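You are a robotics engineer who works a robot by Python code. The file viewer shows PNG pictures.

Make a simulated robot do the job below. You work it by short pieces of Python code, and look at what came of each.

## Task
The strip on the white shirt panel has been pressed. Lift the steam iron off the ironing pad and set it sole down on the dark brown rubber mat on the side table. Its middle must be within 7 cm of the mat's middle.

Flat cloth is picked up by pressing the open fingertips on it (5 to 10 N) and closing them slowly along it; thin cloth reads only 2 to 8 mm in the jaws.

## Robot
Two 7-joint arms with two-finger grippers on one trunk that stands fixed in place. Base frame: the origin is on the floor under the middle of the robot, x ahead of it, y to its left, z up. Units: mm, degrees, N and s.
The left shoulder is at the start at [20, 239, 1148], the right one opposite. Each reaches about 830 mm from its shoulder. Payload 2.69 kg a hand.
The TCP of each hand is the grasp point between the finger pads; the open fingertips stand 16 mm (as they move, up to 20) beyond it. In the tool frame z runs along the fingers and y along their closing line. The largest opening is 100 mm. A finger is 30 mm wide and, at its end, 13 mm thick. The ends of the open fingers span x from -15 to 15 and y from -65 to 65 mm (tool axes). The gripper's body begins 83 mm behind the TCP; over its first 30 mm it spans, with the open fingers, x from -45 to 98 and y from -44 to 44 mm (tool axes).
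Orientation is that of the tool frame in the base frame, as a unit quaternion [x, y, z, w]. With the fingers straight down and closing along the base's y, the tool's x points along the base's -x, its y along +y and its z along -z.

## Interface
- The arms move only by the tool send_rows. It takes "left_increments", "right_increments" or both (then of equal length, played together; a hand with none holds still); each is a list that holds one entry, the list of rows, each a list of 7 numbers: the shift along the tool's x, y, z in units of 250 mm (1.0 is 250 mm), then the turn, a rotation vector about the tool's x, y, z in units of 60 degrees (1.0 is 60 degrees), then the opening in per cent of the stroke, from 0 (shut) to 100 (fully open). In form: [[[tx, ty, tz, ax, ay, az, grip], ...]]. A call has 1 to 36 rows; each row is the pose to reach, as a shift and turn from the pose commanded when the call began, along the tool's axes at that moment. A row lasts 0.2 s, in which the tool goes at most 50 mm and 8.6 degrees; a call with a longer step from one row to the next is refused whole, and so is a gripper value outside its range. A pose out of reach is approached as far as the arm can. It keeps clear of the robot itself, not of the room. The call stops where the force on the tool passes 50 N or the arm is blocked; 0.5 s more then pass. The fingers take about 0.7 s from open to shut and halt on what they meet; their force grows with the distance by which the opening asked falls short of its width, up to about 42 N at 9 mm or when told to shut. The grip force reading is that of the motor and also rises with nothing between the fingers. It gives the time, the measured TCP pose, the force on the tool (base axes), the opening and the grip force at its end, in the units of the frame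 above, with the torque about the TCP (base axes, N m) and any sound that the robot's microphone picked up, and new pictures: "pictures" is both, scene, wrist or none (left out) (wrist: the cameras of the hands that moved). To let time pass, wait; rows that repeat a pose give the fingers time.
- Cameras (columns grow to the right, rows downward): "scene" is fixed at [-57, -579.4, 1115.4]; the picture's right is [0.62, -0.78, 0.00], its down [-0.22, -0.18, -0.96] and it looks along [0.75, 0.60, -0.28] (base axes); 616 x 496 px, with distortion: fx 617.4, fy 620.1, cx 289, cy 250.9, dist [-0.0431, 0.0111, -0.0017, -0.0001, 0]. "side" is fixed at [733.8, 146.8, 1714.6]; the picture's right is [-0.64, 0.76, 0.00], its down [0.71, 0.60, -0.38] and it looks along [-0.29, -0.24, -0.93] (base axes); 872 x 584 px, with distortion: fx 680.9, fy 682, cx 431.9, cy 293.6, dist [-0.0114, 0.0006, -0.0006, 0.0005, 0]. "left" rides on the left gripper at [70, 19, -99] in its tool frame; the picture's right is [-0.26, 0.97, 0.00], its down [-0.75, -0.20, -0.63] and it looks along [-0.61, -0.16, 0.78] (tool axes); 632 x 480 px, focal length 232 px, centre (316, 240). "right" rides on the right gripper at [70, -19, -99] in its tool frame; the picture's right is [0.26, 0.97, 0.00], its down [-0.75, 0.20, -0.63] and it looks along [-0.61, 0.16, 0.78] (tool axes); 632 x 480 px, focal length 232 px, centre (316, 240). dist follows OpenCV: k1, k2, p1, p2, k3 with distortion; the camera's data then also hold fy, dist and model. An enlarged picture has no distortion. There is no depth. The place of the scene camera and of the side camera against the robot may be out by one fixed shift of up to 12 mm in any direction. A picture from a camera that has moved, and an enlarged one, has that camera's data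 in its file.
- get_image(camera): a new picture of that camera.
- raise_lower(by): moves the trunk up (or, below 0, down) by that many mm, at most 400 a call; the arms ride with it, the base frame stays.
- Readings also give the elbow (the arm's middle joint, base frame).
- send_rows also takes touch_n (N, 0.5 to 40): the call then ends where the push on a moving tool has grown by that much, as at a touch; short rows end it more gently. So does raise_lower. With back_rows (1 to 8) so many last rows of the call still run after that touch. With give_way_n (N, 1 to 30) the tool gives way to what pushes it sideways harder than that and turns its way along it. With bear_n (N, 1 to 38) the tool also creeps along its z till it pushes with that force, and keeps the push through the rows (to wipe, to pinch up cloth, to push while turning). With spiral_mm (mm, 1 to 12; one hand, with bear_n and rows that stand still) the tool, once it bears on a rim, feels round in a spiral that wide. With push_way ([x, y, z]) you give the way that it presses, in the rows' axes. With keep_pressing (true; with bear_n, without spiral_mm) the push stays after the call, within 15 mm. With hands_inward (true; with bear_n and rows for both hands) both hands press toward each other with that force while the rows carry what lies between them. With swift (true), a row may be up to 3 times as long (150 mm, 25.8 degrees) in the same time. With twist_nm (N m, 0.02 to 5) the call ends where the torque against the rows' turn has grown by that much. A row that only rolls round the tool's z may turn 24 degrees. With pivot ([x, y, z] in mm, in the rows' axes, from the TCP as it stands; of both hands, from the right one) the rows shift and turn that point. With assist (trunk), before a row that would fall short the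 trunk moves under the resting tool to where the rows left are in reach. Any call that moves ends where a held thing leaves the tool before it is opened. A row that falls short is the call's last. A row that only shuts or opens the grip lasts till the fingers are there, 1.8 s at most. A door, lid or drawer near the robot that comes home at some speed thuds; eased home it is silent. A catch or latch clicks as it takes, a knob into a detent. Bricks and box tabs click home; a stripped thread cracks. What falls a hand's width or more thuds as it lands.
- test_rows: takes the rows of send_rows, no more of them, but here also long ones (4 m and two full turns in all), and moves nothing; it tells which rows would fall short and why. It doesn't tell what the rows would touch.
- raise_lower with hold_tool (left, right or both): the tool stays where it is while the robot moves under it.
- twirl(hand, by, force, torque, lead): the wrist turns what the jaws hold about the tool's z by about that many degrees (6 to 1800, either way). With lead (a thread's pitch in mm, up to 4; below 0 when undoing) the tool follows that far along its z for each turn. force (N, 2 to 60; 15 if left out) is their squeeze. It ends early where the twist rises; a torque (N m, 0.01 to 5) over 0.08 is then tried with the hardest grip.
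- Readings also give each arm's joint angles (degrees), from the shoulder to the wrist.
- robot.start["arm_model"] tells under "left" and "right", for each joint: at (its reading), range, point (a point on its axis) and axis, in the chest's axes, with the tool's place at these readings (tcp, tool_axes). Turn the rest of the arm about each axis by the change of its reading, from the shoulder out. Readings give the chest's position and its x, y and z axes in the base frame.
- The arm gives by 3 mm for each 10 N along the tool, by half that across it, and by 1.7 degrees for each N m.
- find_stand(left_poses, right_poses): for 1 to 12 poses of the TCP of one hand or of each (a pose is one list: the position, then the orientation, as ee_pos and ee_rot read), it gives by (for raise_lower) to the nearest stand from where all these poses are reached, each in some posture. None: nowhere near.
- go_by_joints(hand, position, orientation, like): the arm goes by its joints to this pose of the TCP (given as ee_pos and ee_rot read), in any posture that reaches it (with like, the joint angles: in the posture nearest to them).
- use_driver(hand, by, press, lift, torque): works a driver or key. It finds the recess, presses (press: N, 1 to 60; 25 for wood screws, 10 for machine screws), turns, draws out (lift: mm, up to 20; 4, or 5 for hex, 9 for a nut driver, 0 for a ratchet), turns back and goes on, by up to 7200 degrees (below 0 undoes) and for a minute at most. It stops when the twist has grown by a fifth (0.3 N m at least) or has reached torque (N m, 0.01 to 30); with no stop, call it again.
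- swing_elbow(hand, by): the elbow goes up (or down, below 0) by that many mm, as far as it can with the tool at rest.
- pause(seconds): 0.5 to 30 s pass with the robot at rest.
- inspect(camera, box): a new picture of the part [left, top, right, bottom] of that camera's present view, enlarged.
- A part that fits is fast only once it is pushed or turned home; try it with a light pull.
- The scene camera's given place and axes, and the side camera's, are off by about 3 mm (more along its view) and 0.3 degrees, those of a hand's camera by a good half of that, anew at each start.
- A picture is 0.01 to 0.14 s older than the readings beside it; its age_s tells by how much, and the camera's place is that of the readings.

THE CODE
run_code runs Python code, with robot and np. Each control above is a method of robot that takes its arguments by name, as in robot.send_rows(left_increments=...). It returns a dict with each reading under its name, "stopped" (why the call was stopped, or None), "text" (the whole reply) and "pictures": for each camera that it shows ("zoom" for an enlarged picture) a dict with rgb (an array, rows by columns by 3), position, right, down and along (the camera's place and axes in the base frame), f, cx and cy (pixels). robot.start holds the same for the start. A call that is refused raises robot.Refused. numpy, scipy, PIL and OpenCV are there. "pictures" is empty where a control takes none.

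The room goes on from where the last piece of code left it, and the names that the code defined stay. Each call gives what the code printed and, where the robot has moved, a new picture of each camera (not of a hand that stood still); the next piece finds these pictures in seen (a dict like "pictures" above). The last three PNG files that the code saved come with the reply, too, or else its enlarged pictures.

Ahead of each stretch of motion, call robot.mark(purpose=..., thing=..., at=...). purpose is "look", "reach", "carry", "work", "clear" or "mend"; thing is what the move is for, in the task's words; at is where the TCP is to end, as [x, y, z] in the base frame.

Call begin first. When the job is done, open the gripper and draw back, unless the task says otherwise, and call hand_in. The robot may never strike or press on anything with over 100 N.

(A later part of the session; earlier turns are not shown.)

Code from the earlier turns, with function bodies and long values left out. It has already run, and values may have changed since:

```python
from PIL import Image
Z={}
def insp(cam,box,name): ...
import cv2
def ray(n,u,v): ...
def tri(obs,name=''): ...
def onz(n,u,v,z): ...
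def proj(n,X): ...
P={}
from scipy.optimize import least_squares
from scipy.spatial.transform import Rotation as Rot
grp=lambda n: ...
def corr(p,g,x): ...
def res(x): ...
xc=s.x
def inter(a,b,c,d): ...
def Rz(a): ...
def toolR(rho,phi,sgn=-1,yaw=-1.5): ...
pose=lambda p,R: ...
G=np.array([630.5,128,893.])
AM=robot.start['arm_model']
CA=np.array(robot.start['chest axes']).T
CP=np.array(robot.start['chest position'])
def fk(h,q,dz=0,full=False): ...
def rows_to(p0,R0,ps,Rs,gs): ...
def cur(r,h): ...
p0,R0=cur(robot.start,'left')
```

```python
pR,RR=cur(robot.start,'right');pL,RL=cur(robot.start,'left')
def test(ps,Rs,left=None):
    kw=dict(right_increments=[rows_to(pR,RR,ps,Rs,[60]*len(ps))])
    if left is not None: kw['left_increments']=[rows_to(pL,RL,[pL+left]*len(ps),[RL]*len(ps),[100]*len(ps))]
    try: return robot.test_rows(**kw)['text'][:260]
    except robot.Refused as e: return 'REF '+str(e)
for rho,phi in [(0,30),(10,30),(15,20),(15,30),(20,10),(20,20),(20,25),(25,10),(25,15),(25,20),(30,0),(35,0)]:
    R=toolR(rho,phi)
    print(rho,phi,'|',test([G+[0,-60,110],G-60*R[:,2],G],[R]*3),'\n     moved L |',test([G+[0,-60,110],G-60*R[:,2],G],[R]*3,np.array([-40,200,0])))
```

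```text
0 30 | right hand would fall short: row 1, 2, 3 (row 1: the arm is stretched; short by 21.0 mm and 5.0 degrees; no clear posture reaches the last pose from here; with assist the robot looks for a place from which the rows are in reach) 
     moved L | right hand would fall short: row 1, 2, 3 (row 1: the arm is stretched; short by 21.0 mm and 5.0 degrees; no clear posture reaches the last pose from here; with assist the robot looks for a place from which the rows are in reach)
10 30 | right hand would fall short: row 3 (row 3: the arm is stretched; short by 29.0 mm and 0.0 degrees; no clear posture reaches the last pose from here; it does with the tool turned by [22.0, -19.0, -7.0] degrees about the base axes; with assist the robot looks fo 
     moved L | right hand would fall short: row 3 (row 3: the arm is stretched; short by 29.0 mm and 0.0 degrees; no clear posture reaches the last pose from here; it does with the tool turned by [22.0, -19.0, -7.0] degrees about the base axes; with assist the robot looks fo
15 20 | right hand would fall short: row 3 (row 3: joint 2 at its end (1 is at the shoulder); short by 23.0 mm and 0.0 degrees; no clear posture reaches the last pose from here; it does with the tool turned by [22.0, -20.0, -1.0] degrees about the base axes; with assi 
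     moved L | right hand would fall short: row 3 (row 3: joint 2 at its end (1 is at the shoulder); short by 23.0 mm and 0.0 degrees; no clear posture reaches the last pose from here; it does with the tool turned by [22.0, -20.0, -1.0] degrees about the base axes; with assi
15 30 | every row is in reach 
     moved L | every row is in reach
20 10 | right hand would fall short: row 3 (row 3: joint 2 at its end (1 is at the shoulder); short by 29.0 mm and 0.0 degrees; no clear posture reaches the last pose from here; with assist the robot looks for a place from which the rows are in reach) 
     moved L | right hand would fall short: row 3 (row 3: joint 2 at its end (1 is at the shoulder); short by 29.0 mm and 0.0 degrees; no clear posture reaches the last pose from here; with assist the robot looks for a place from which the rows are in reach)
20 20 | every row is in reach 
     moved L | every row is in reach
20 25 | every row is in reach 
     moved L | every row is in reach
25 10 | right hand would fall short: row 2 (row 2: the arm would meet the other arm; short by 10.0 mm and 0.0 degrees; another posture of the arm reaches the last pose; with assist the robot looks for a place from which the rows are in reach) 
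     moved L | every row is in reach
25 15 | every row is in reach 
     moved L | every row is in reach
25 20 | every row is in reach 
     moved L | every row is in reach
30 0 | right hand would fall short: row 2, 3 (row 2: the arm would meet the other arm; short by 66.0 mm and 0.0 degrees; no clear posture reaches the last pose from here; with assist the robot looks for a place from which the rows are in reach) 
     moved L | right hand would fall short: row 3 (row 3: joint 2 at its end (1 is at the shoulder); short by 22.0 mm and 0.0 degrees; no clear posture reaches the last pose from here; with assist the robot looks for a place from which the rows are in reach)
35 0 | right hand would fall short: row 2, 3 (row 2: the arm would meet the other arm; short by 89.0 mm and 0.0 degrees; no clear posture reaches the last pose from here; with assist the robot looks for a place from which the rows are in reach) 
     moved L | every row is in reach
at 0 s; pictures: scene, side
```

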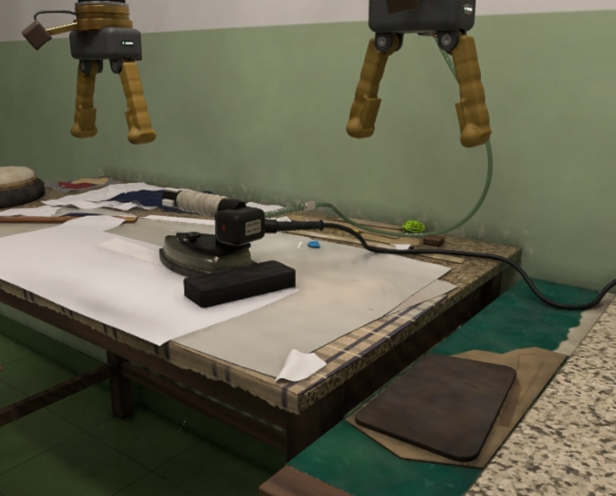

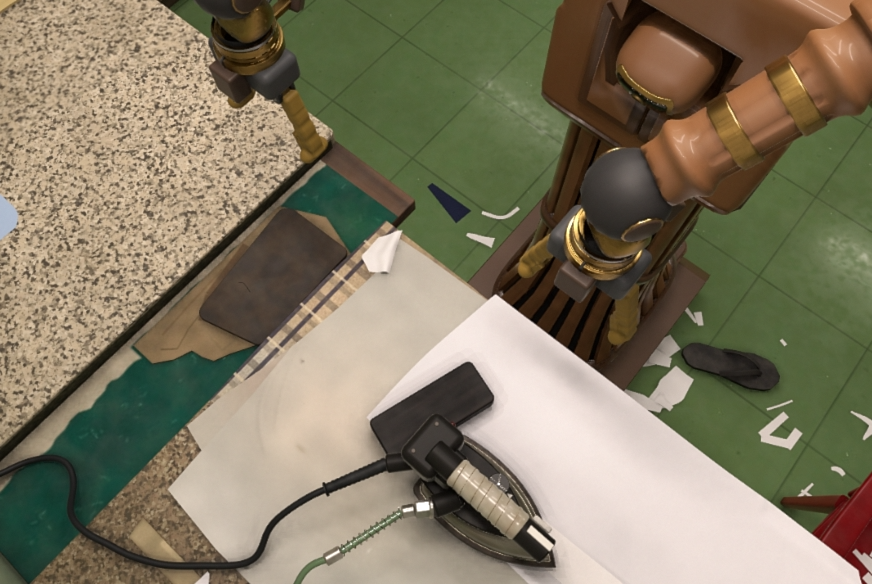

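```python
from scipy.interpolate import splprep,splev
def dense(pts,n=300):
    t,_=splprep(np.array(pts,float).T,s=0,k=2);return np.array(splev(np.linspace(0,1,n),t)).T
def trace(nA,A,others):
    out=[]
    for a in A:
        c,d=ray(nA,*a);best=None
        for s in np.arange(700,1600,3.):
            X=c+s*d
            e=[np.min(np.linalg.norm(B-proj(n,X),axis=1)) for n,B in others]
            if best is None or sum(e)<best[0]: best=(sum(e),X,e)
        out.append(best[1]);print(a,best[1],np.round(best[2],1))
    return np.array(out)
hl=dense([(398,205),(395,220),(385,224),(350,243),(315,263),(283,288),(260,322),(245,360)])
hr=dense([(445,256),(400,254),(350,257),(310,266),(275,286),(257,320),(252,350),(253,380)])
H=trace('c_cord',[(200,334),(250,345),(300,345),(350,330),(385,300),(402,260),(405,215)],[('l_cord',hl),('r_cord',hr)])
print(np.linalg.norm(np.diff(H,axis=0),axis=1).sum())
for x in (960,1000,1040):
    c,d=ray('c_f',358,92);print('anchor',c+d*(x-c[0])/d[0])
cs=dense([(620,390),(560,420),(515,465),(490,520),(440,536),(340,536),(260,520),(190,490),(145,455),(138,390),(125,342),(80,333),(0,362)])
C=trace('c_cord',[(170,337),(200,358),(230,372),(300,373),(380,379),(440,393),(470,425),(510,458),(560,461),(595,435)],[('s_cord',cs)])
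print('wall corner',tri([('c_cord',455,368),('r_cord',215,260),('l_cord',226,275)]))
tri([('c_cord',281,332),('r_cord',347,275),('l_cord',376,257)],'ball');tri([('c_cord',314,354),('r_cord',316,249),('l_cord',312,240)],'brown');tri([('c_iron',535,262),('l_iron',305,387)],'chalk')
print('fitting');tri([('s_iron',325,404),('r_iron',205,354)]);tri([('s_iron',288,407),('r_iron',186,364),('l_iron',292,362)])
```

```text
(200, 334) [941.4  23.3 810.1] [0.4 4. ]
(250, 345) [999.5 -14.  790. ] [0.5 0.9]
(300, 345) [1032.7  -65.3  791.3] [0.5 1. ]
(350, 330) [1037.  -126.4  819. ] [0.2 1.3]
(385, 300) [1039.3 -165.   860.3] [0.9 1.3]
(402, 260) [1038.8 -180.9  908.9] [7.2 0.7]
(405, 215) [1025.8 -184.4  961.5] [63.  1.]
362.2908085520086
anchor [ 960.   -97.  1155.9]
anchor [1000.   -78.  1157.7]
anchor [1040.   -58.9 1159.6]
(170, 337) [784.7 -35.1 847.8] [0.8]
(200, 358) [843.9 -36.6 811.9] [0.1]
(230, 372) [884.9 -51.8 788.9] [1.7]
(300, 373) [ 936.7 -112.8  786.7] [1.8]
(380, 379) [ 976.  -191.2  784.6] [1.2]
(440, 393) [ 988.9 -254.5  777.4] [1.7]
(470, 425) [ 975.8 -293.4  752.5] [1.3]
(510, 458) [ 960.7 -341.   731. ] [0.6]
(560, 461) [ 982.9 -383.8  731.2] [0.3]
(595, 435) [1025.9 -404.9  751.7] [12.4]
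 [1084.2 -237.4  782.5] [2.2, 3.5, 1.5]
wall corner [1084.2 -237.4  782.5]
ball [1060.6  -25.2  794.6] [1.4, 1.4, 0.7]
brown [1009.   -94.9  788.8] [1.3, 0.7, 0.7]
chalk [849.3  74.1 787.3] [0.3, 0.3]
fitting
 [688.2  88.1 865.1] [2.0, 2.0]
 [699.7  76.5 869.4] [0.1, 0.7, 0.8]
at 0 s; pictures: none, as the robot has not moved
```

```python
E={'s_h':[(300,143),(334,171),(392,221),(457,279),(519,339),(230,219),(272,265),(312,300),(372,354),(437,411)],
   'c_h':[(160,73),(230,82),(290,92),(345,103),(150,167),(200,180),(250,190),(295,198)],
   'l_iron':[(312,286),(365,277),(420,268),(465,261),(320,347),(385,338),(440,329),(470,324)],
   'r_h':[(185,188),(260,208),(330,226),(390,245),(140,288),(210,303),(280,318),(350,331)]}
def rs(x):
    a=np.array([x[0],135,x[1]]);u=np.array([x[2],1,x[3]]);u/=np.linalg.norm(u);r=[]
    for n,pts in E.items():
        for p in pts:
            c,d=ray(n,*p);m=np.cross(u,d);m/=np.linalg.norm(m);r.append(abs((c-a)@m)-x[4])
    return r
s=least_squares(rs,[631,893,0,0,17]);hx=s.x;print(hx.round(3).tolist(),np.round(s.fun,1))
ims=[]
for n in E:
    im=Z[n]['rgb'].copy()
    for y in (92,114,129,144,187):
        c=np.array([hx[0]+hx[2]*(y-135),y,hx[1]+hx[3]*(y-135)])
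        pts=np.array([proj(n,c+hx[4]*np.array([np.cos(t),0,np.sin(t)])) for t in np.linspace(0,6.283,40)])
        cv2.polylines(im,[pts.round().astype(np.int32)],True,(255,0,0),1)
    ims.append(cv2.resize(im,(640,480)))
Image.fromarray(np.vstack([np.hstack(ims[:2]),np.hstack(ims[2:])])).save('ov.png')
print('dial',[onz('s_h',*p,849) for p in [(412,227),(400,188),(450,225),(380,205)]])
```

```text
[631.73, 893.486, 0.034, -0.005, 17.439] [-0.6  0.1  0.7  0.9 -0.1 -0.7  1.   0.5  0.1 -0.6 -0.9  0.2  0.4 -0.
 -0.3  0.6  0.4 -0.  -0.2  0.   0.1 -0.1  0.2  0.5  0.  -0.3  0.8  0.2
 -0.3 -1.9  0.1  0.1  0.  -0.7]
dial [array([604. , 138.7, 849. ]), array([596.4, 127.5, 849. ]), array([595. , 148.3, 849. ]), array([605.3, 125.7, 849. ])]
at 0 s; pictures: ov.png
```

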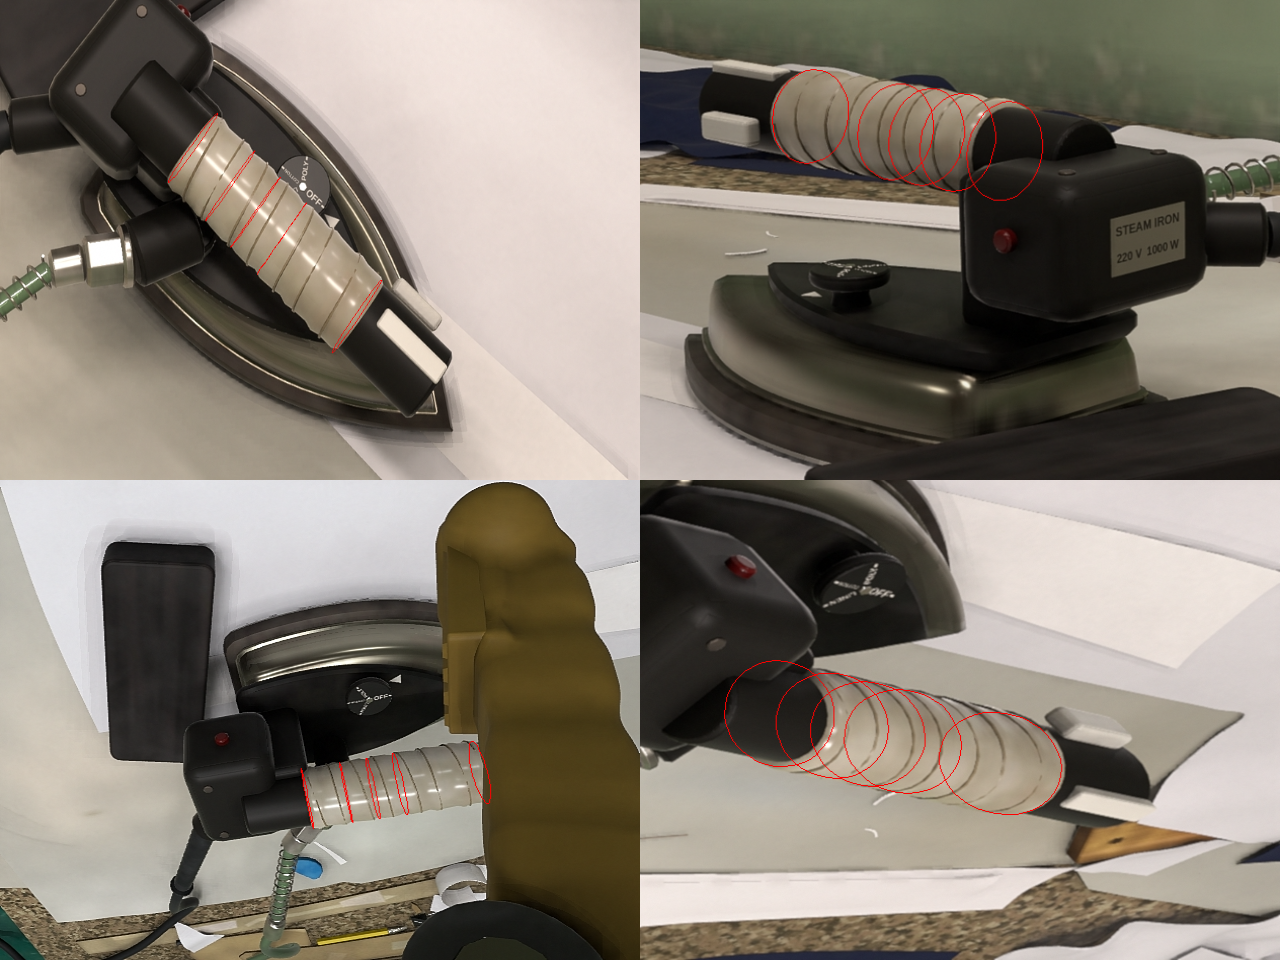

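```python
from scipy.spatial.transform import Slerp
G=np.array([631.5,128,893.5])
def Rg(rho,phi=0): return toolR(rho,phi,sgn=1,yaw=-1.9)
def lerpR(A,B,s): return Slerp([0,1],Rot.from_matrix([A,B]))(np.clip(s,0,1)).as_matrix()
def route(rho,phi,dz,turn=91.9,PL=np.array([590,-323,844.])):
    R=Rg(rho,phi);u=np.array([0,0,dz])
    ps=[(pR+G)/2+[0,0,40],G-75*R[:,2]+u,G+u,G+[0,0,55]+u,G+[-5,-100,75]+u,G+[-25,-280,60]+u,PL+[0,0,80]+u,PL+u,PL+u-80*(Rz(turn)@R)[:,2]]
    Rs=[lerpR(RR,R,.5),R,R,R,Rz(turn*.2)@R,Rz(turn*.65)@R,Rz(turn)@R,Rz(turn)@R,Rz(turn)@R]
    return ps,Rs
for rho,phi in [(35,0),(37,0),(39,0),(35,4)]:
    for dz in (0,70):
        print(rho,phi,dz,test(*route(rho,phi,dz),left=np.array([-20,170,0])))
```

```text
35 0 0 right hand would fall short: row 3 (row 3: joint 2 at its end (1 is at the shoulder); short by 5.0 mm and 0.0 degrees; another posture of the arm reaches the last pose; with assist the robot looks for a place from which the rows are in reach)
35 0 70 every row is in reach
37 0 0 right hand would fall short: row 9 (row 9: the arm is stretched; short by 30.0 mm and 0.0 degrees; the last pose is in reach with the trunk moved by -50.0 mm; with assist the robot looks for a place from which the rows are in reach)
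37 0 70 every row is in reach
39 0 0 right hand would fall short: row 9 (row 9: the arm is stretched; short by 60.0 mm and 0.0 degrees; no clear posture reaches the last pose from here; it does with the tool turned by [0.0, -23.0, -19.0] degrees about the base axes; with assist the robot looks fo
39 0 70 right hand would fall short: row 9 (row 9: the arm is stretched; short by 10.0 mm and 0.0 degrees; no clear posture reaches the last pose from here; it does with the tool turned by [0.0, -12.0, -9.0] degrees about the base axes; with assist the robot looks for
35 4 0 right hand would fall short: row 8, 9 (row 8: the arm is stretched; short by 37.0 mm and 0.0 degrees; no clear posture reaches the last pose from here; it does with the tool turned by [0.0, -25.0, -17.0] degrees about the base axes; with assist the robot looks
35 4 70 right hand would fall short: row 9 (row 9: the arm is stretched; short by 59.0 mm and 0.0 degrees; no clear posture reaches the last pose from here; it does with the tool turned by [0.0, -25.0, -17.0] degrees about the base axes; with assist the robot looks fo
at 0 s; pictures: scene, side
```

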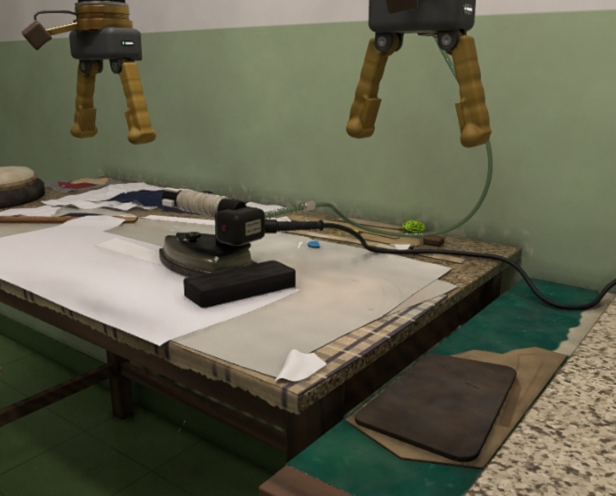

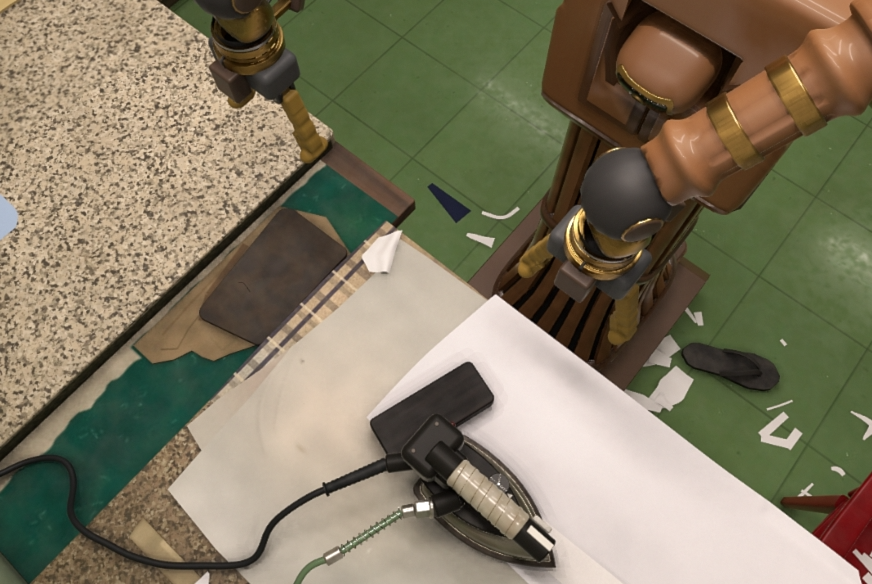

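```python
G0=G.copy()
for dz in (70,90):
  for rho in (36,38):
    for ex in (8,16):
        G=G0+[ex*.8,ex*.6,0]
        ps,Rs=route(rho,0,dz,PL=np.array([588+ex,-323,842.]))
        print(dz,rho,ex,test(ps[:-1],Rs[:-1],left=np.array([-20,170,0]))[:150])
G=G0
```

```text
70 36 8 right hand would fall short: row 3, 4 (row 3: joint 2 at its end (1 is at the shoulder); short by 7.0 mm and 0.0 degrees; another posture of the arm r
70 36 16 right hand would fall short: row 3, 4 (row 3: the arm would meet the robot's body; short by 56.0 mm and 0.0 degrees; another posture of the arm reache
70 38 8 every row is in reach
70 38 16 right hand would fall short: row 3, 4 (row 3: the arm would meet the robot's body; short by 36.0 mm and 0.0 degrees; another posture of the arm reache
90 36 8 right hand would fall short: row 3, 4 (row 3: the arm would meet the robot's body; short by 26.0 mm and 0.0 degrees; another posture of the arm reache
90 36 16 right hand would fall short: row 3, 4 (row 3: the arm would meet the robot's body; short by 55.0 mm and 0.0 degrees; another posture of the arm reache
90 38 8 right hand would fall short: row 4 (row 4: joint 2 at its end (1 is at the shoulder); short by 17.0 mm and 0.0 degrees; another posture of the arm rea
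90 38 16 right hand would fall short: row 3, 4 (row 3: the arm would meet the robot's body; short by 46.0 mm and 0.0 degrees; another posture of the arm reache
at 0 s; pictures: scene, side
```

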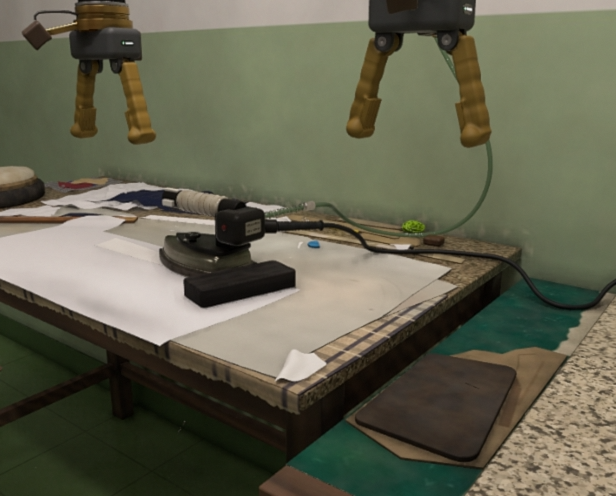

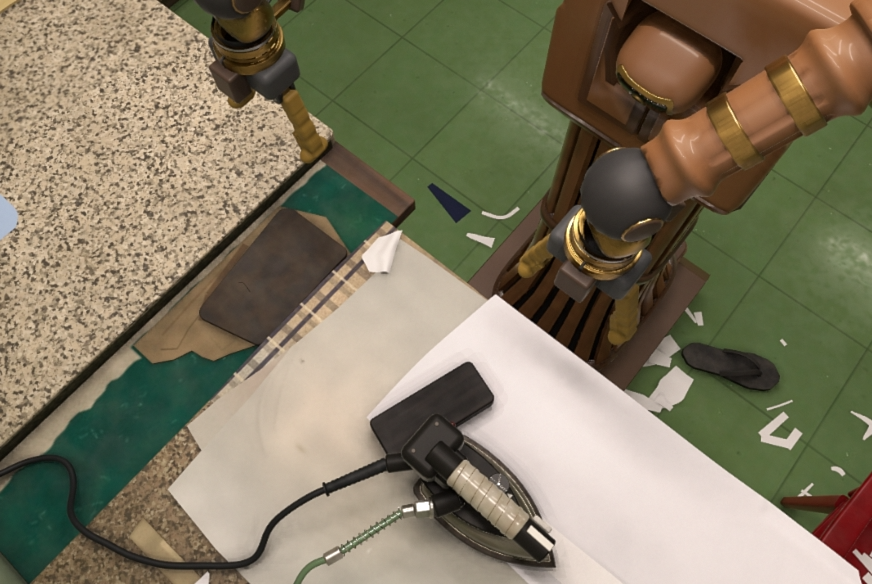

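```python
RG=Rg(38,1.5);PRE=G-55*RG[:,2]
def bez(Ps,s):
    Ps=[np.array(p,float) for p in Ps]
    while len(Ps)>1: Ps=[a+(b-a)*s for a,b in zip(Ps[:-1],Ps[1:])]
    return Ps[0]
def ease(t): t=np.clip(t,0,1);return 0.5-0.5*np.cos(np.pi*t)
def steps(rows):
    a=np.vstack([np.zeros(7),np.array(rows)])
    Rr=Rot.from_rotvec(np.radians(a[:,3:6]*60))
    return round(float(np.linalg.norm(np.diff(a[:,:3],axis=0),axis=1).max()*250),1),round(float(np.degrees((Rr[:-1].inv()*Rr[1:]).magnitude()).max()),1)
def show(r,h='right'):
    p,R=cur(r,h);print(r['stopped'],'t',r['time_s'],p,'F',r[h+'_ft_force'],'T',np.round(r[h+'_ft_torque'],2).tolist(),'w',r[h+'_gripper_width'],'gf',r[h+'_grip_force'],'q',r[h+'_joint angles'],'chest',r['chest position'])
def reach_rows(pR,RR,pL,RL,off=np.zeros(3),N=22):
    T=np.arange(1,N+1)/N
    ps=[bez([pR,pR+[20,220,5],PRE+off-80*RG[:,2]+[0,-25,0],PRE+off],ease(t)) for t in T]
    Rs=[lerpR(RR,RG,ease(t/0.92)) for t in T]
    gs=[float(100-49*ease((t-.2)/.5)) for t in T]
    rr=rows_to(pR,RR,ps,Rs,gs)
    ll=rows_to(pL,RL,[pL+np.array([-30,210,0])*ease(t/0.55) for t in T],[RL]*N,[100]*N)
    return rr,ll
rr,ll=reach_rows(pR,RR,pL,RL,np.array([0,0,65.]))
t=robot.test_rows(right_increments=[rr],left_increments=[ll])['text'];print(steps(rr),steps(ll),t)
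if t.startswith('every row'):
    robot.mark(purpose='reach',thing='steam iron',at=[float(v) for v in G])
    r=robot.raise_lower(by=-65);show(r)
    rr,ll=reach_rows(*cur(r,'right'),*cur(r,'left'))
    t=robot.test_rows(right_increments=[rr],left_increments=[ll])['text'];print(steps(rr),t)
    if t.startswith('every row'):
        r=robot.send_rows(right_increments=[rr],left_increments=[ll]);show(r);show(r,'left');print(PRE,np.degrees(Rot.from_matrix(cur(r,'right')[1]@RG.T).as_rotvec()))
```

```text
(38.2, 7.5) (27.3, 0.0) every row is in reach
None t 1.3 [ 478.7 -309.8  992.6] F [0.6, -0.9, -1.1] T [-0.02, 0.0, -0.03] w 99.9 gf 0.0 q [151.3, 6.7, -5.9, 95.8, -3.4, -54.1, -6.5] chest [18.1, -0.8, 1085.4]
(38.2, 7.5) every row is in reach
None t 9.8 [595.  128.8 934.5] F [-0.3, 0.5, -0.3] T [0.0, -0.02, -0.02] w 50.7 gf 0.0 q [91.6, -11.1, 92.2, 61.0, -126.6, -80.4, 165.7] chest [19.0, 1.1, 1083.7]
None t 9.8 [392.1 294.1 970.4] F [-0.2, -0.3, -0.6] T [0.0, 0.01, 0.02] w 99.9 gf 0.1 q [162.4, 21.0, 3.8, 118.3, -29.5, -47.3, 17.9] chest [19.0, 1.1, 1083.7]
[597.6 127.7 936.8] [0.1 0.2 0.4]
at 10 s; pictures: scene, right, left, side
```

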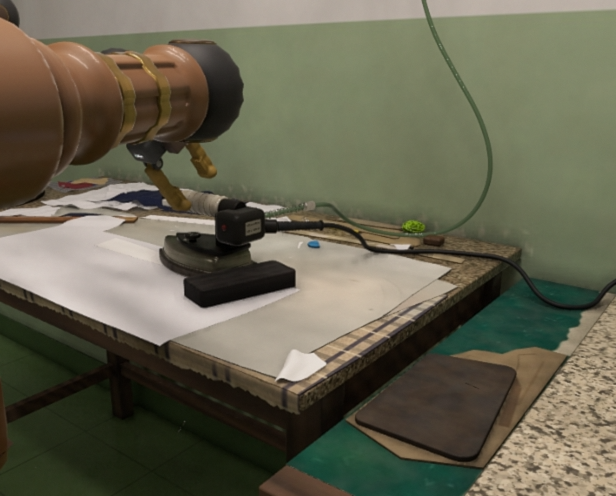

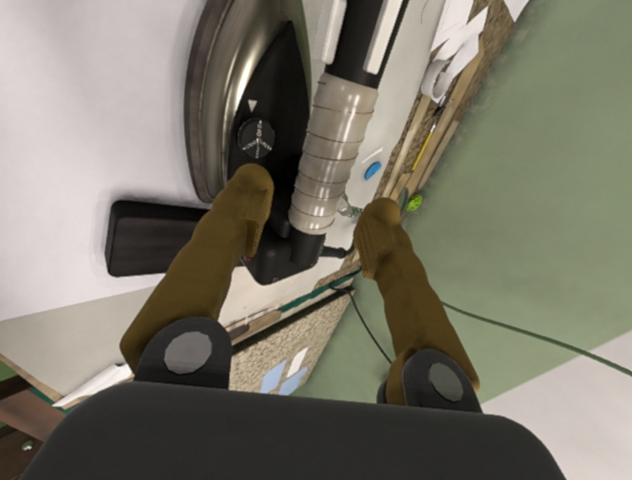

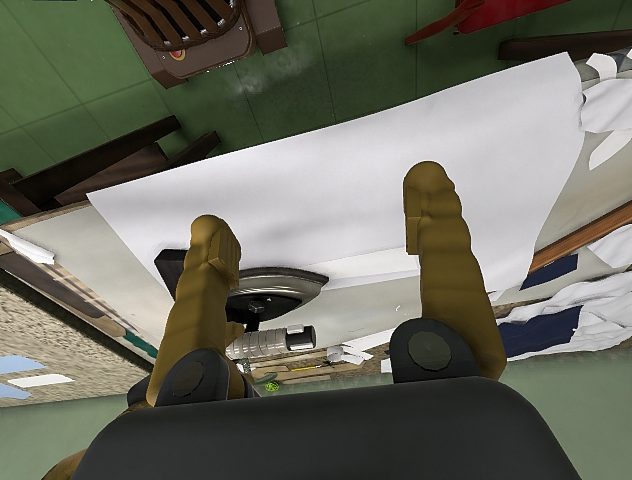

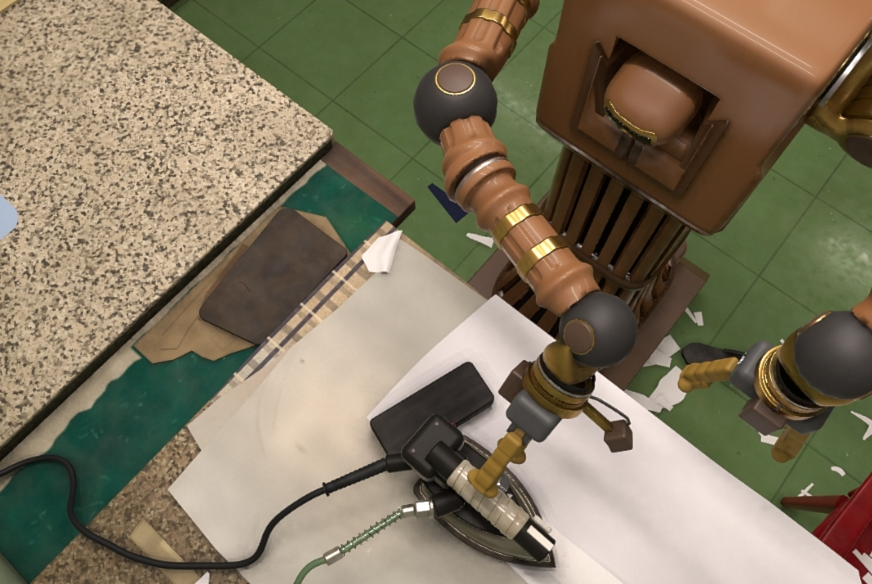

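```python
insp('right',[220,40,420,280],'r2')
p,R=cur(r,'right')
print('now',robot.get_image(camera='right').get('right_ee_pos'))
im=Z['r2']['rgb'].copy()
for y in (92,114,129,144,187):
    c=np.array([hx[0]+hx[2]*(y-135),y,hx[1]+hx[3]*(y-135)])
    pts=np.array([proj('r2',c+hx[4]*np.array([np.cos(t),0,np.sin(t)])) for t in np.linspace(0,6.283,40)])
    cv2.polylines(im,[pts.round().astype(np.int32)],True,(255,0,0),1)
cv2.circle(im,tuple(int(round(v)) for v in proj('r2',P['dial'])),3,(0,255,0),1)
Image.fromarray(im).resize((1264,960),Image.LANCZOS).save('ov.png')
print('G in tool',R.T@(G-p),'dial',proj('r2',P['dial']))
PL=np.array([588,-322,844.]);turn=89
ps=[G,G+[0,0,15],G+[-12,-5,55],G+[-20,-100,72],G+[-30,-280,55],PL+[0,0,80],PL,PL+[6,0,-6]]
Rs=[RG,RG,RG,Rz(turn*.2)@RG,Rz(turn*.65)@RG]+[Rz(turn)@RG]*3
print(robot.test_rows(right_increments=[rows_to(p,R,ps,Rs,[51]*8)])['text'])
```

```text
r2 (480, 632, 3) {'position': array([ 519.2,  197.4, 1004.2]), 'right': array([0.8, 0.2, 0.6]), 'down': array([-0.2, -0.8,  0.6]), 'along': array([ 0.6, -0.6, -0.5]), 'f': 464.4, 'cx': 308.0, 'cy': 400.0, 'age_s': 0.039}
now None
G in tool [-1.3  3.7 54.8] dial [192.5 208.2]
every row is in reach
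at 10 s; pictures: scene, side, r2.png, ov.png
```

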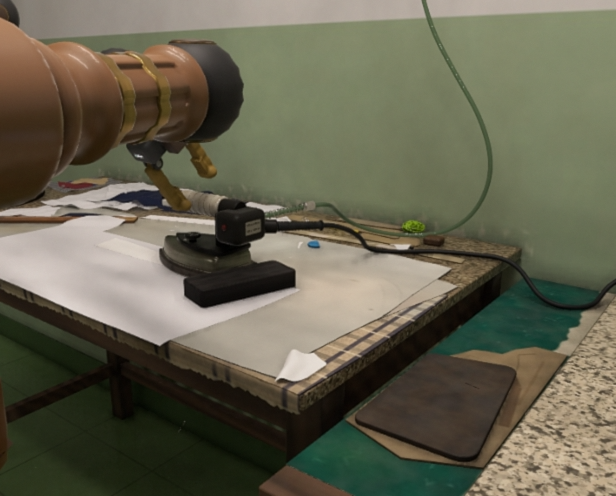

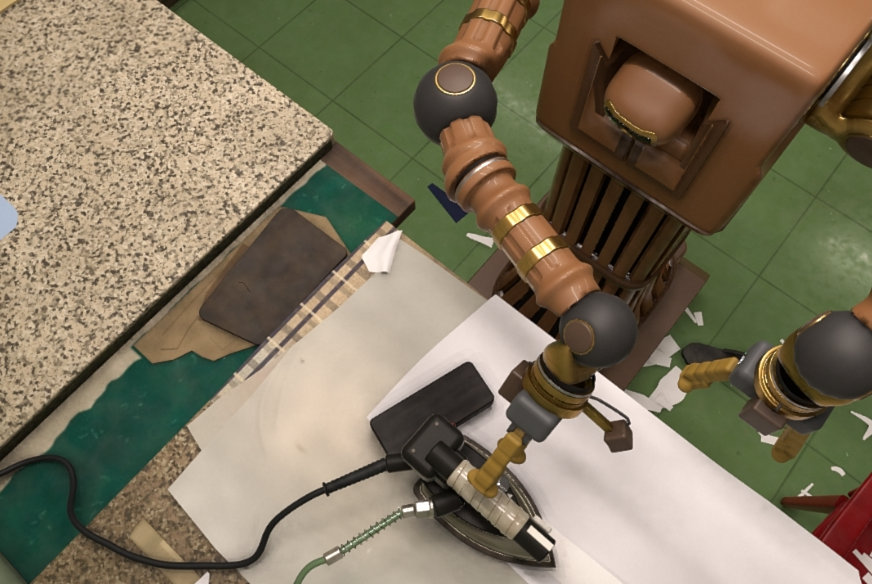

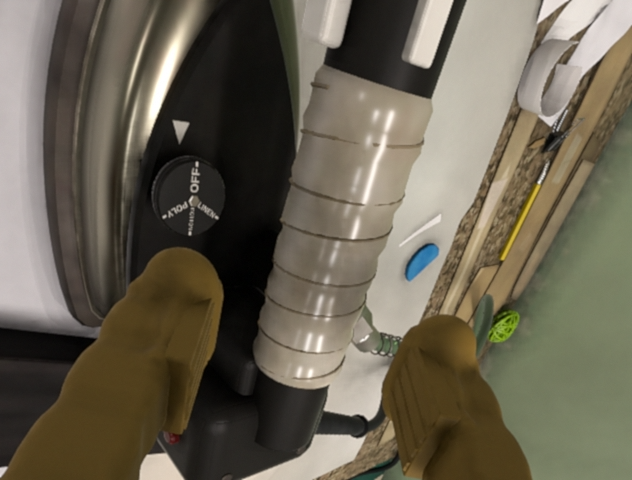

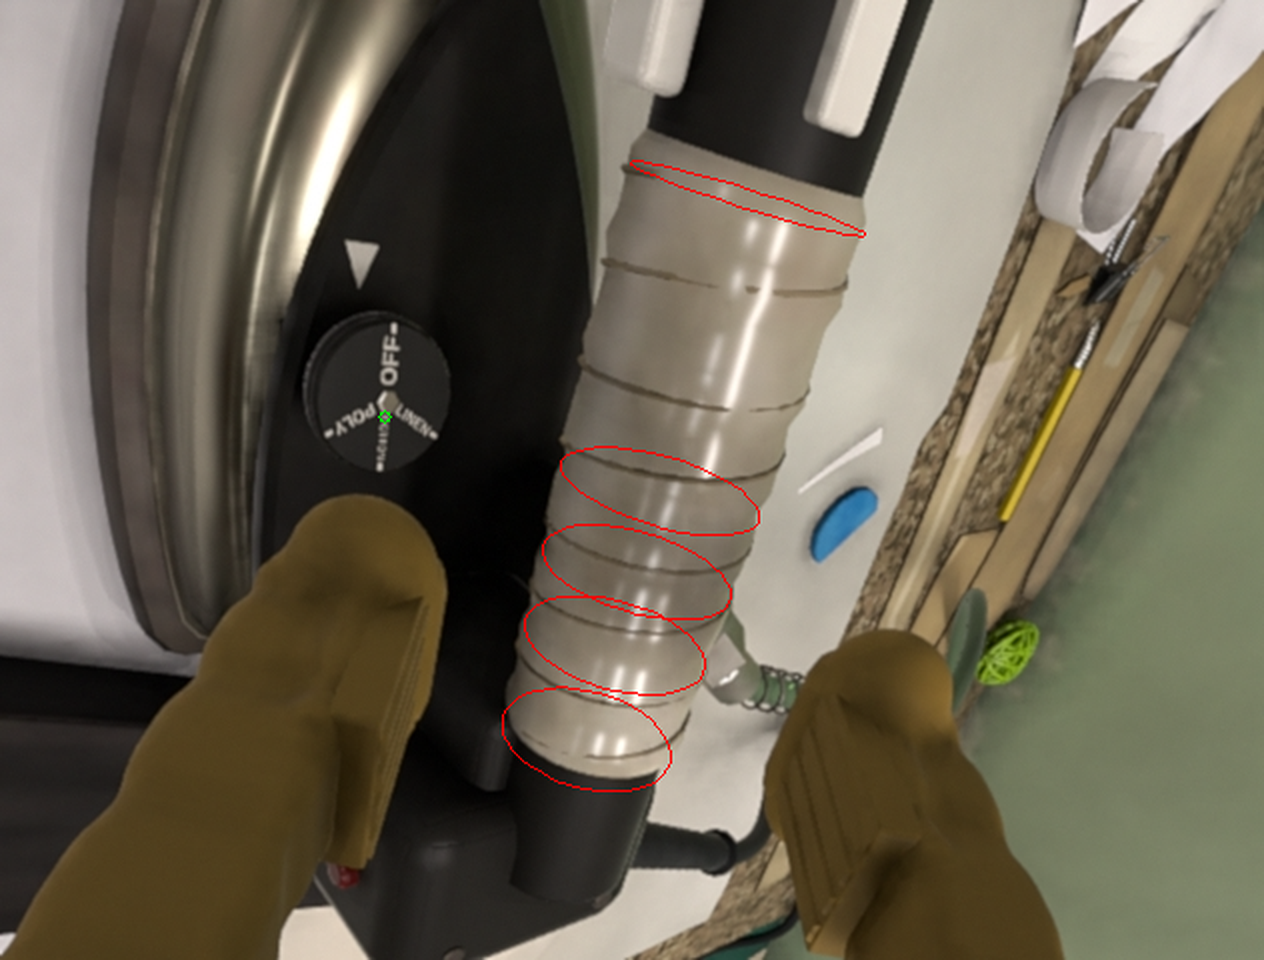

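```python
G=np.array([631.8,130,893.7])
p,R=cur(r,'right')
N=8;T=np.arange(1,N+1)/N
ps=[bez([p,G-38*RG[:,2],G-18*RG[:,2],G],t) for t in T]
rr=rows_to(p,R,ps,[lerpR(R,RG,t*2) for t in T],[51]*N)
t=robot.test_rows(right_increments=[rr])['text'];print(t)
if t.startswith('every row'):
    robot.mark(purpose='reach',thing='steam iron',at=[float(v) for v in G])
    r=robot.send_rows(right_increments=[rr],touch_n=8);show(r)
    p,R=cur(r,'right');e=R.T@(G-p);print('err in tool',e)
    if r['stopped'] is None and abs(e[1])<2.5 and abs(e[2])<3:
        r=robot.send_rows(right_increments=[[[0,0,0,0,0,0,g] for g in (42,34,24,0,0)]]);show(r);print(r['text'])
```

```text
every row is in reach
None t 12.5 [631.2 127.8 894.1] F [0.1, 0.0, 0.3] T [-0.01, 0.0, -0.01] w 50.7 gf 0.1 q [88.2, -16.1, 89.0, 46.0, -126.9, -71.5, 160.2] chest [19.0, 1.1, 1083.7]
err in tool [2.2 0.2 0.7]
None t 14.3 [631.4 127.6 893.6] F [2.9, -0.9, 1.6] T [-0.02, -0.06, 0.05] w 25.4 gf 39.2 q [88.2, -16.2, 88.8, 45.9, -127.0, -71.5, 160.2] chest [19.1, 1.0, 1083.7]
time_s: 14.3
left_ee_pos: [391.1, 294.7, 970.7]
left_ee_rot: [-0.001, 1.0, 0.0, -0.001]
left_ft_force: [0.1, 0.0, 0.2]
left_mean force: [0.15, 0.04, -0.16]
left_ft_torque: [0.0, 0.04, -0.01]
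left_gripper_width: 99.9
left_grip_force: 0.0
left_joint angles: [162.5, 21.0, 3.9, 118.4, -29.4, -47.3, 18.0]
left_elbow: [137.1, 354.5, 1360.7]
right_ee_pos: [631.4, 127.6, 893.6]
right_ee_rot: [0.675, 0.66, 0.235, 0.229]
right_ft_force: [2.9, -0.9, 1.6]
right_mean force: [0.82, -0.36, 0.71]
right_ft_torque: [-0.02, -0.06, 0.05]
right_gripper_width: 25.4
right_grip_force: 39.2
right_joint angles: [88.2, -16.2, 88.8, 45.9, -127.0, -71.5, 160.2]
right_elbow: [319.8, -120.2, 1073.1]
right joints allow a turn about the tool's z of: [20.0, -330.0]
trunk travel left (down, up): [-310.0, 380.0]
chest position: [19.1, 1.0, 1083.7]
chest axes: [[0.9998, 0.0, -0.0175], [0.0, 1.0, 0.0], [0.0175, 0.0, 0.9998]]
at 14 s; pictures: scene, right, side
```

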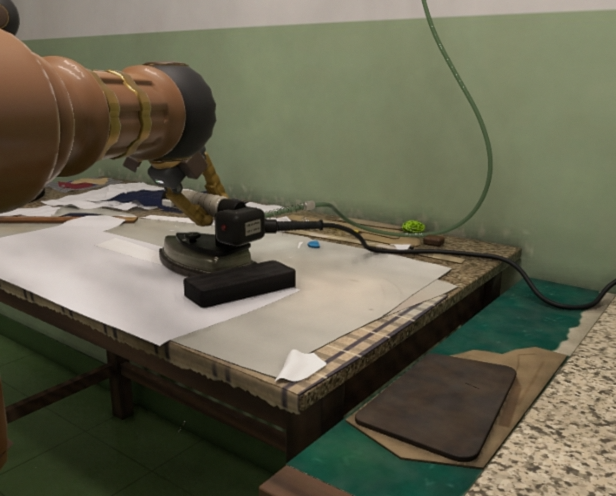

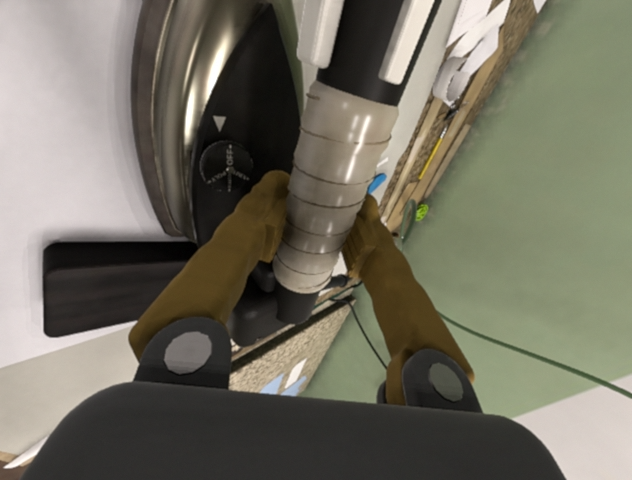

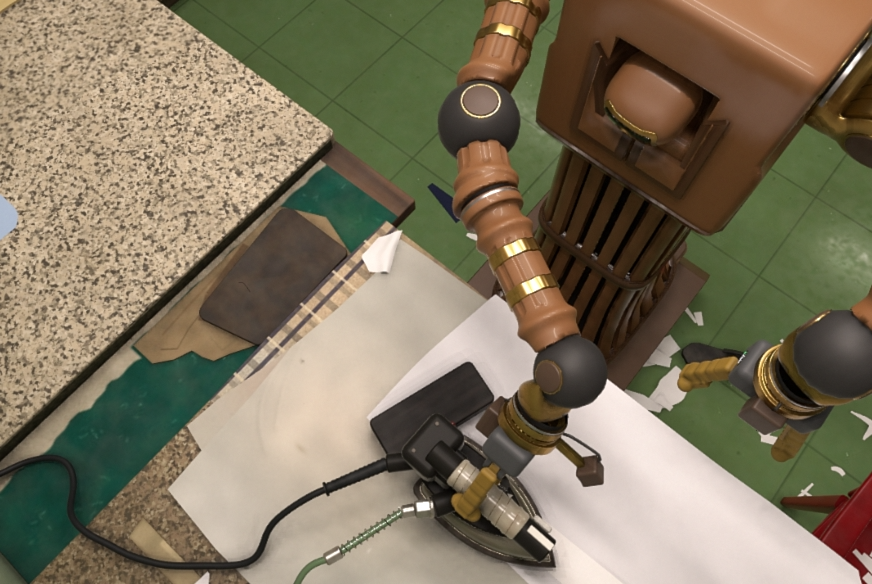

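```python
pG,RGm=cur(r,'right');Z['r_grasp']=seen['right']
N=8;T=np.arange(1,N+1)/N
ps=[bez([pG,pG+[0,0,30],pG+[-3,0,50],pG+[-12,-3,70]],ease(t)) for t in T]
rr=rows_to(pG,RGm,ps,[RGm]*N,[0]*N)
t=robot.test_rows(right_increments=[rr])['text'];print(t)
if t.startswith('every row'):
    robot.mark(purpose='carry',thing='steam iron',at=[588.,-322.,845.])
    r=robot.send_rows(right_increments=[rr]);show(r);print(r['text'])
    print('turned',np.degrees(Rot.from_matrix(cur(r,'right')[1]@RGm.T).as_rotvec()))
    insp('scene',[130,110,350,310],'c3')
```

```text
every row is in reach
None t 17.4 [619.8 125.3 964.8] F [-0.2, 0.5, -21.1] T [0.06, 0.09, 0.02] w 25.4 gf 39.2 q [95.0, -13.8, 93.2, 51.9, -123.1, -78.8, 159.6] chest [21.0, 0.8, 1082.7]
time_s: 17.4
left_ee_pos: [392.6, 293.9, 970.7]
left_ee_rot: [-0.001, 1.0, 0.0, -0.002]
left_ft_force: [0.7, 0.4, -0.2]
left_ft_torque: [-0.01, 0.02, 0.02]
left_gripper_width: 99.9
left_grip_force: 0.1
left_joint angles: [162.5, 20.9, 3.8, 118.4, -29.2, -47.3, 17.8]
left_elbow: [137.1, 354.5, 1360.7]
right_ee_pos: [619.8, 125.3, 964.8]
right_ee_rot: [0.678, 0.66, 0.231, 0.227]
right_ft_force: [-0.2, 0.5, -21.1]
right_ft_torque: [0.06, 0.09, 0.02]
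right_gripper_width: 25.4
right_grip_force: 39.2
right_joint angles: [95.0, -13.8, 93.2, 51.9, -123.1, -78.8, 159.6]
right_elbow: [326.6, -133.5, 1111.1]
right joints allow a turn about the tool's z of: [20.0, -330.0]
trunk travel left (down, up): [-310.0, 380.0]
chest position: [21.0, 0.8, 1082.7]
chest axes: [[0.9998, 0.0, -0.0191], [0.0, 1.0, -0.0004], [0.0191, 0.0004, 0.9998]]
turned [-0.1  0.5 -0.3]
c3 (500, 616, 3) {'position': array([ -57. , -579.4, 1115.4]), 'right': array([ 0.6, -0.8,  0. ]), 'down': array([-0.2, -0.2, -1. ]), 'along': array([ 0.8,  0.6, -0.3]), 'f': 1546.0, 'cx': 431.2, 'cy': 352.3, 'age_s': 0.051}
at 17 s; pictures: scene, right, side, c3.png
```

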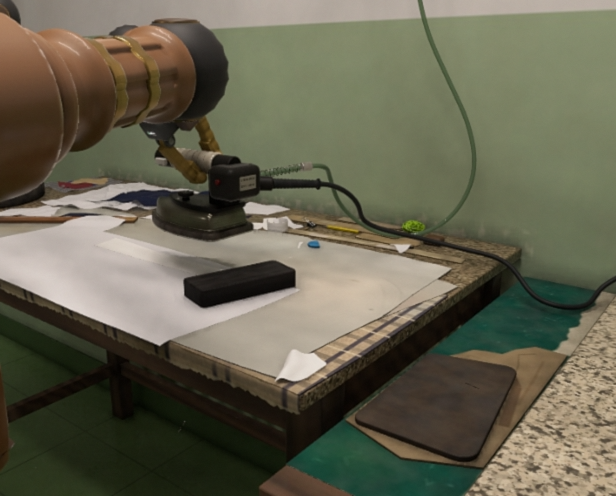

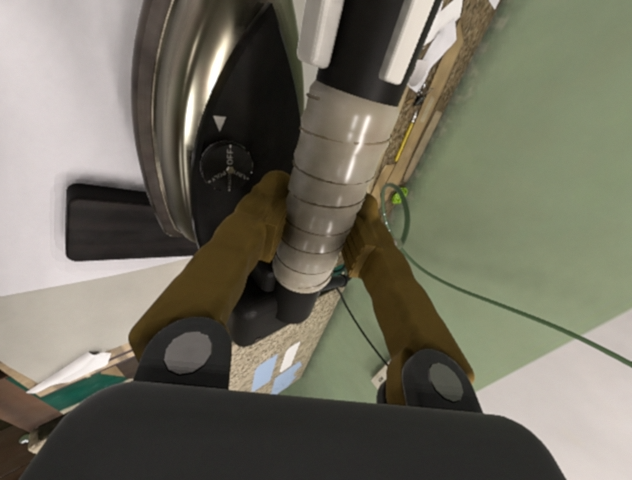

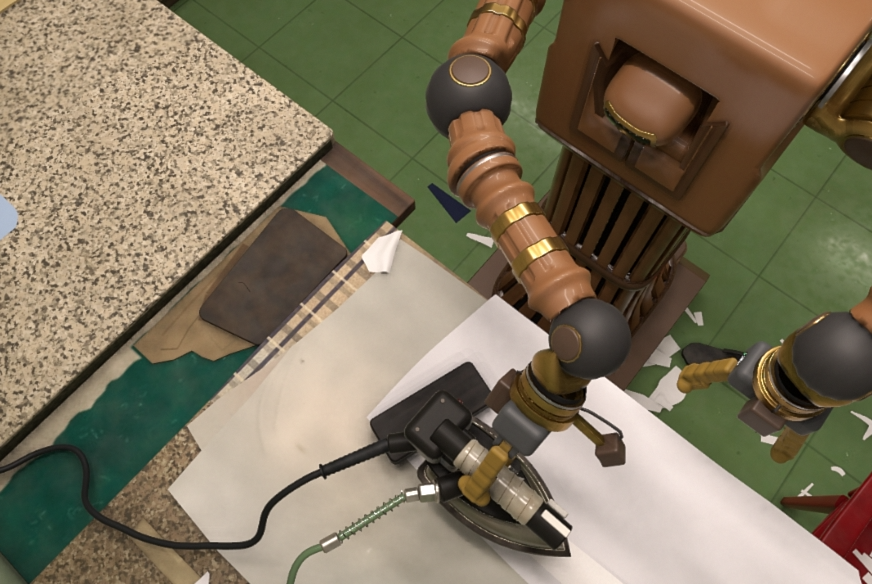

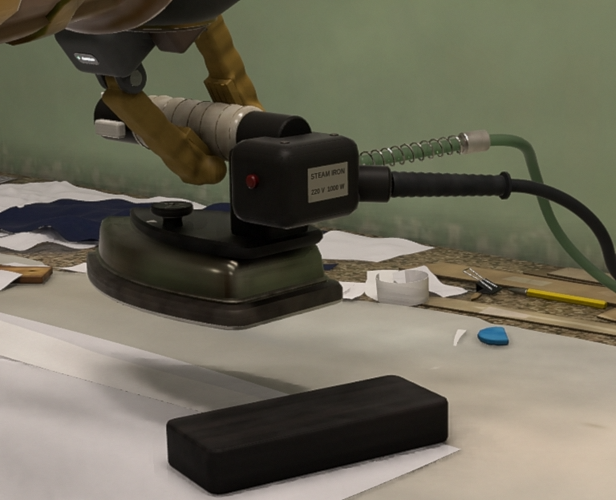

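```python
p,R=cur(r,'right');turn=90
RP=Rz(turn)@RGm;HOV=np.array([587,-322,878.])
N=28;T=np.arange(1,N+1)/N
ps=[bez([p,p+[-10,-150,8],[590,-300,985],[587,-325,965],HOV],ease(t)) for t in T]
Rs=[lerpR(R,RP,ease(t/0.82)) for t in T]
sole=np.array([[629,255,785],[663,208,785],[680,150,785],[680,72,785],[670,50,785],[580,52,785],[572,66,785],[571,132,785],[592,204,785]],float)
soleT=(sole-pG)@RGm
for a,B in list(zip(ps,Rs))[::2]:
    S=a+soleT@B.T;print(a,'sole z',S[:,2].min().round(),'y',S[:,1].min().round(),S[:,1].max().round(),'x',S[:,0].min().round(),S[:,0].max().round())
rr=rows_to(p,R,ps,Rs,[0]*N)
t=robot.test_rows(right_increments=[rr+rows_to(p,R,[HOV-[0,0,42]],[RP],[0])])['text'];print(steps(rr),t)
if t.startswith('every row'):
    robot.mark(purpose='carry',thing='steam iron',at=[587.,-322.,845.])
    r=robot.send_rows(right_increments=[rr]);show(r);print(r['text'])
    print('turned',np.degrees(Rot.from_matrix(cur(r,'right')[1]@RP.T).as_rotvec()))
    insp('scene',[320,230,616,496],'c4');insp('side',[120,150,420,380],'s4')
```

```text
[619.7 123.4 964.9] sole z 856.0 y 46.0 251.0 x 558.0 667.0
[618.6 107.9 965.7] sole z 857.0 y 29.0 235.0 x 557.0 670.0
[616.4  75.6 967.3] sole z 858.0 y -8.0 200.0 x 555.0 673.0
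[613.   25.8 969.6] sole z 861.0 y -63.0 145.0 x 550.0 676.0
[608.5 -38.8 971.8] sole z 863.0 y -130.0 70.0 x 536.0 680.0
[ 603.3 -111.   972.9] sole z 864.0 y -202.0 -18.0 x 516.0 683.0
[ 598.2 -181.1  971.3] sole z 862.0 y -267.0 -109.0 x 493.0 683.0
[ 593.8 -239.6  965.5] sole z 857.0 y -319.0 -178.0 x 476.0 680.0
[ 590.6 -281.3  954.7] sole z 846.0 y -354.0 -229.0 x 466.0 675.0
[ 588.6 -306.   939.2] sole z 831.0 y -372.0 -255.0 x 462.0 670.0
[ 587.5 -317.6  920.8] sole z 812.0 y -379.0 -268.0 x 460.0 666.0
[ 587.1 -321.6  902.4] sole z 794.0 y -382.0 -273.0 x 460.0 665.0
[ 587.  -322.2  887.5] sole z 779.0 y -383.0 -274.0 x 460.0 665.0
[ 587.  -322.   879.1] sole z 770.0 y -382.0 -273.0 x 460.0 665.0
(36.6, 6.2) every row is in reach
None t 23.4 [ 588.9 -324.4  875.9] F [-1.3, -2.1, -19.9] T [0.18, -0.14, -0.23] w 25.4 gf 39.3 q [78.7, 43.8, 108.7, 49.0, -64.4, -88.7, 4.9] chest [19.8, -0.8, 1079.5]
time_s: 23.4
left_ee_pos: [393.3, 292.9, 969.7]
left_ee_rot: [-0.001, 1.0, 0.0, -0.002]
left_ft_force: [-0.4, 0.7, 0.0]
left_ft_torque: [0.0, 0.0, -0.02]
left_gripper_width: 99.9
left_grip_force: 0.2
left_joint angles: [162.9, 21.0, 4.0, 118.2, -29.2, -47.9, 17.8]
left_elbow: [136.3, 347.9, 1357.7]
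right_ee_pos: [588.9, -324.4, 875.9]
right_ee_rot: [0.011, 0.943, 0.333, 0.0]
right_ft_force: [-1.3, -2.1, -19.9]
right_ft_torque: [0.18, -0.14, -0.23]
right_gripper_width: 25.4
right_grip_force: 39.3
right_joint angles: [78.7, 43.8, 108.7, 49.0, -64.4, -88.7, 4.9]
right_elbow: [268.6, -442.9, 1039.7]
right joints allow a turn about the tool's z of: [170.0, -170.0]
trunk travel left (down, up): [-310.0, 380.0]
chest position: [19.8, -0.8, 1079.5]
chest axes: [[0.9998, 0.0001, -0.0188], [-0.0001, 1.0, 0.0011], [0.0188, -0.0011, 0.9998]]
turned [ 0.6 -0.4 -0.2]
c4 (500, 616, 3) {'position': array([ -57. , -579.4, 1115.4]), 'right': array([ 0.6, -0.8,  0. ]), 'down': array([-0.2, -0.2, -1. ]), 'along': array([ 0.8,  0.6, -0.3]), 'f': 1144.6, 'cx': -3.3, 'cy': 38.4, 'age_s': 0.025}
s4 (583, 872, 3) {'position': array([ 733.8,  146.8, 1714.6]), 'right': array([-0.6,  0.8,  0. ]), 'down': array([ 0.7,  0.6, -0.4]), 'along': array([-0.3, -0.2, -0.9]), 'f': 1724.8, 'cx': 847.3, 'cy': 363.9, 'age_s': 0.029}
at 23 s; pictures: scene, right, side, c4.png, s4.png
```

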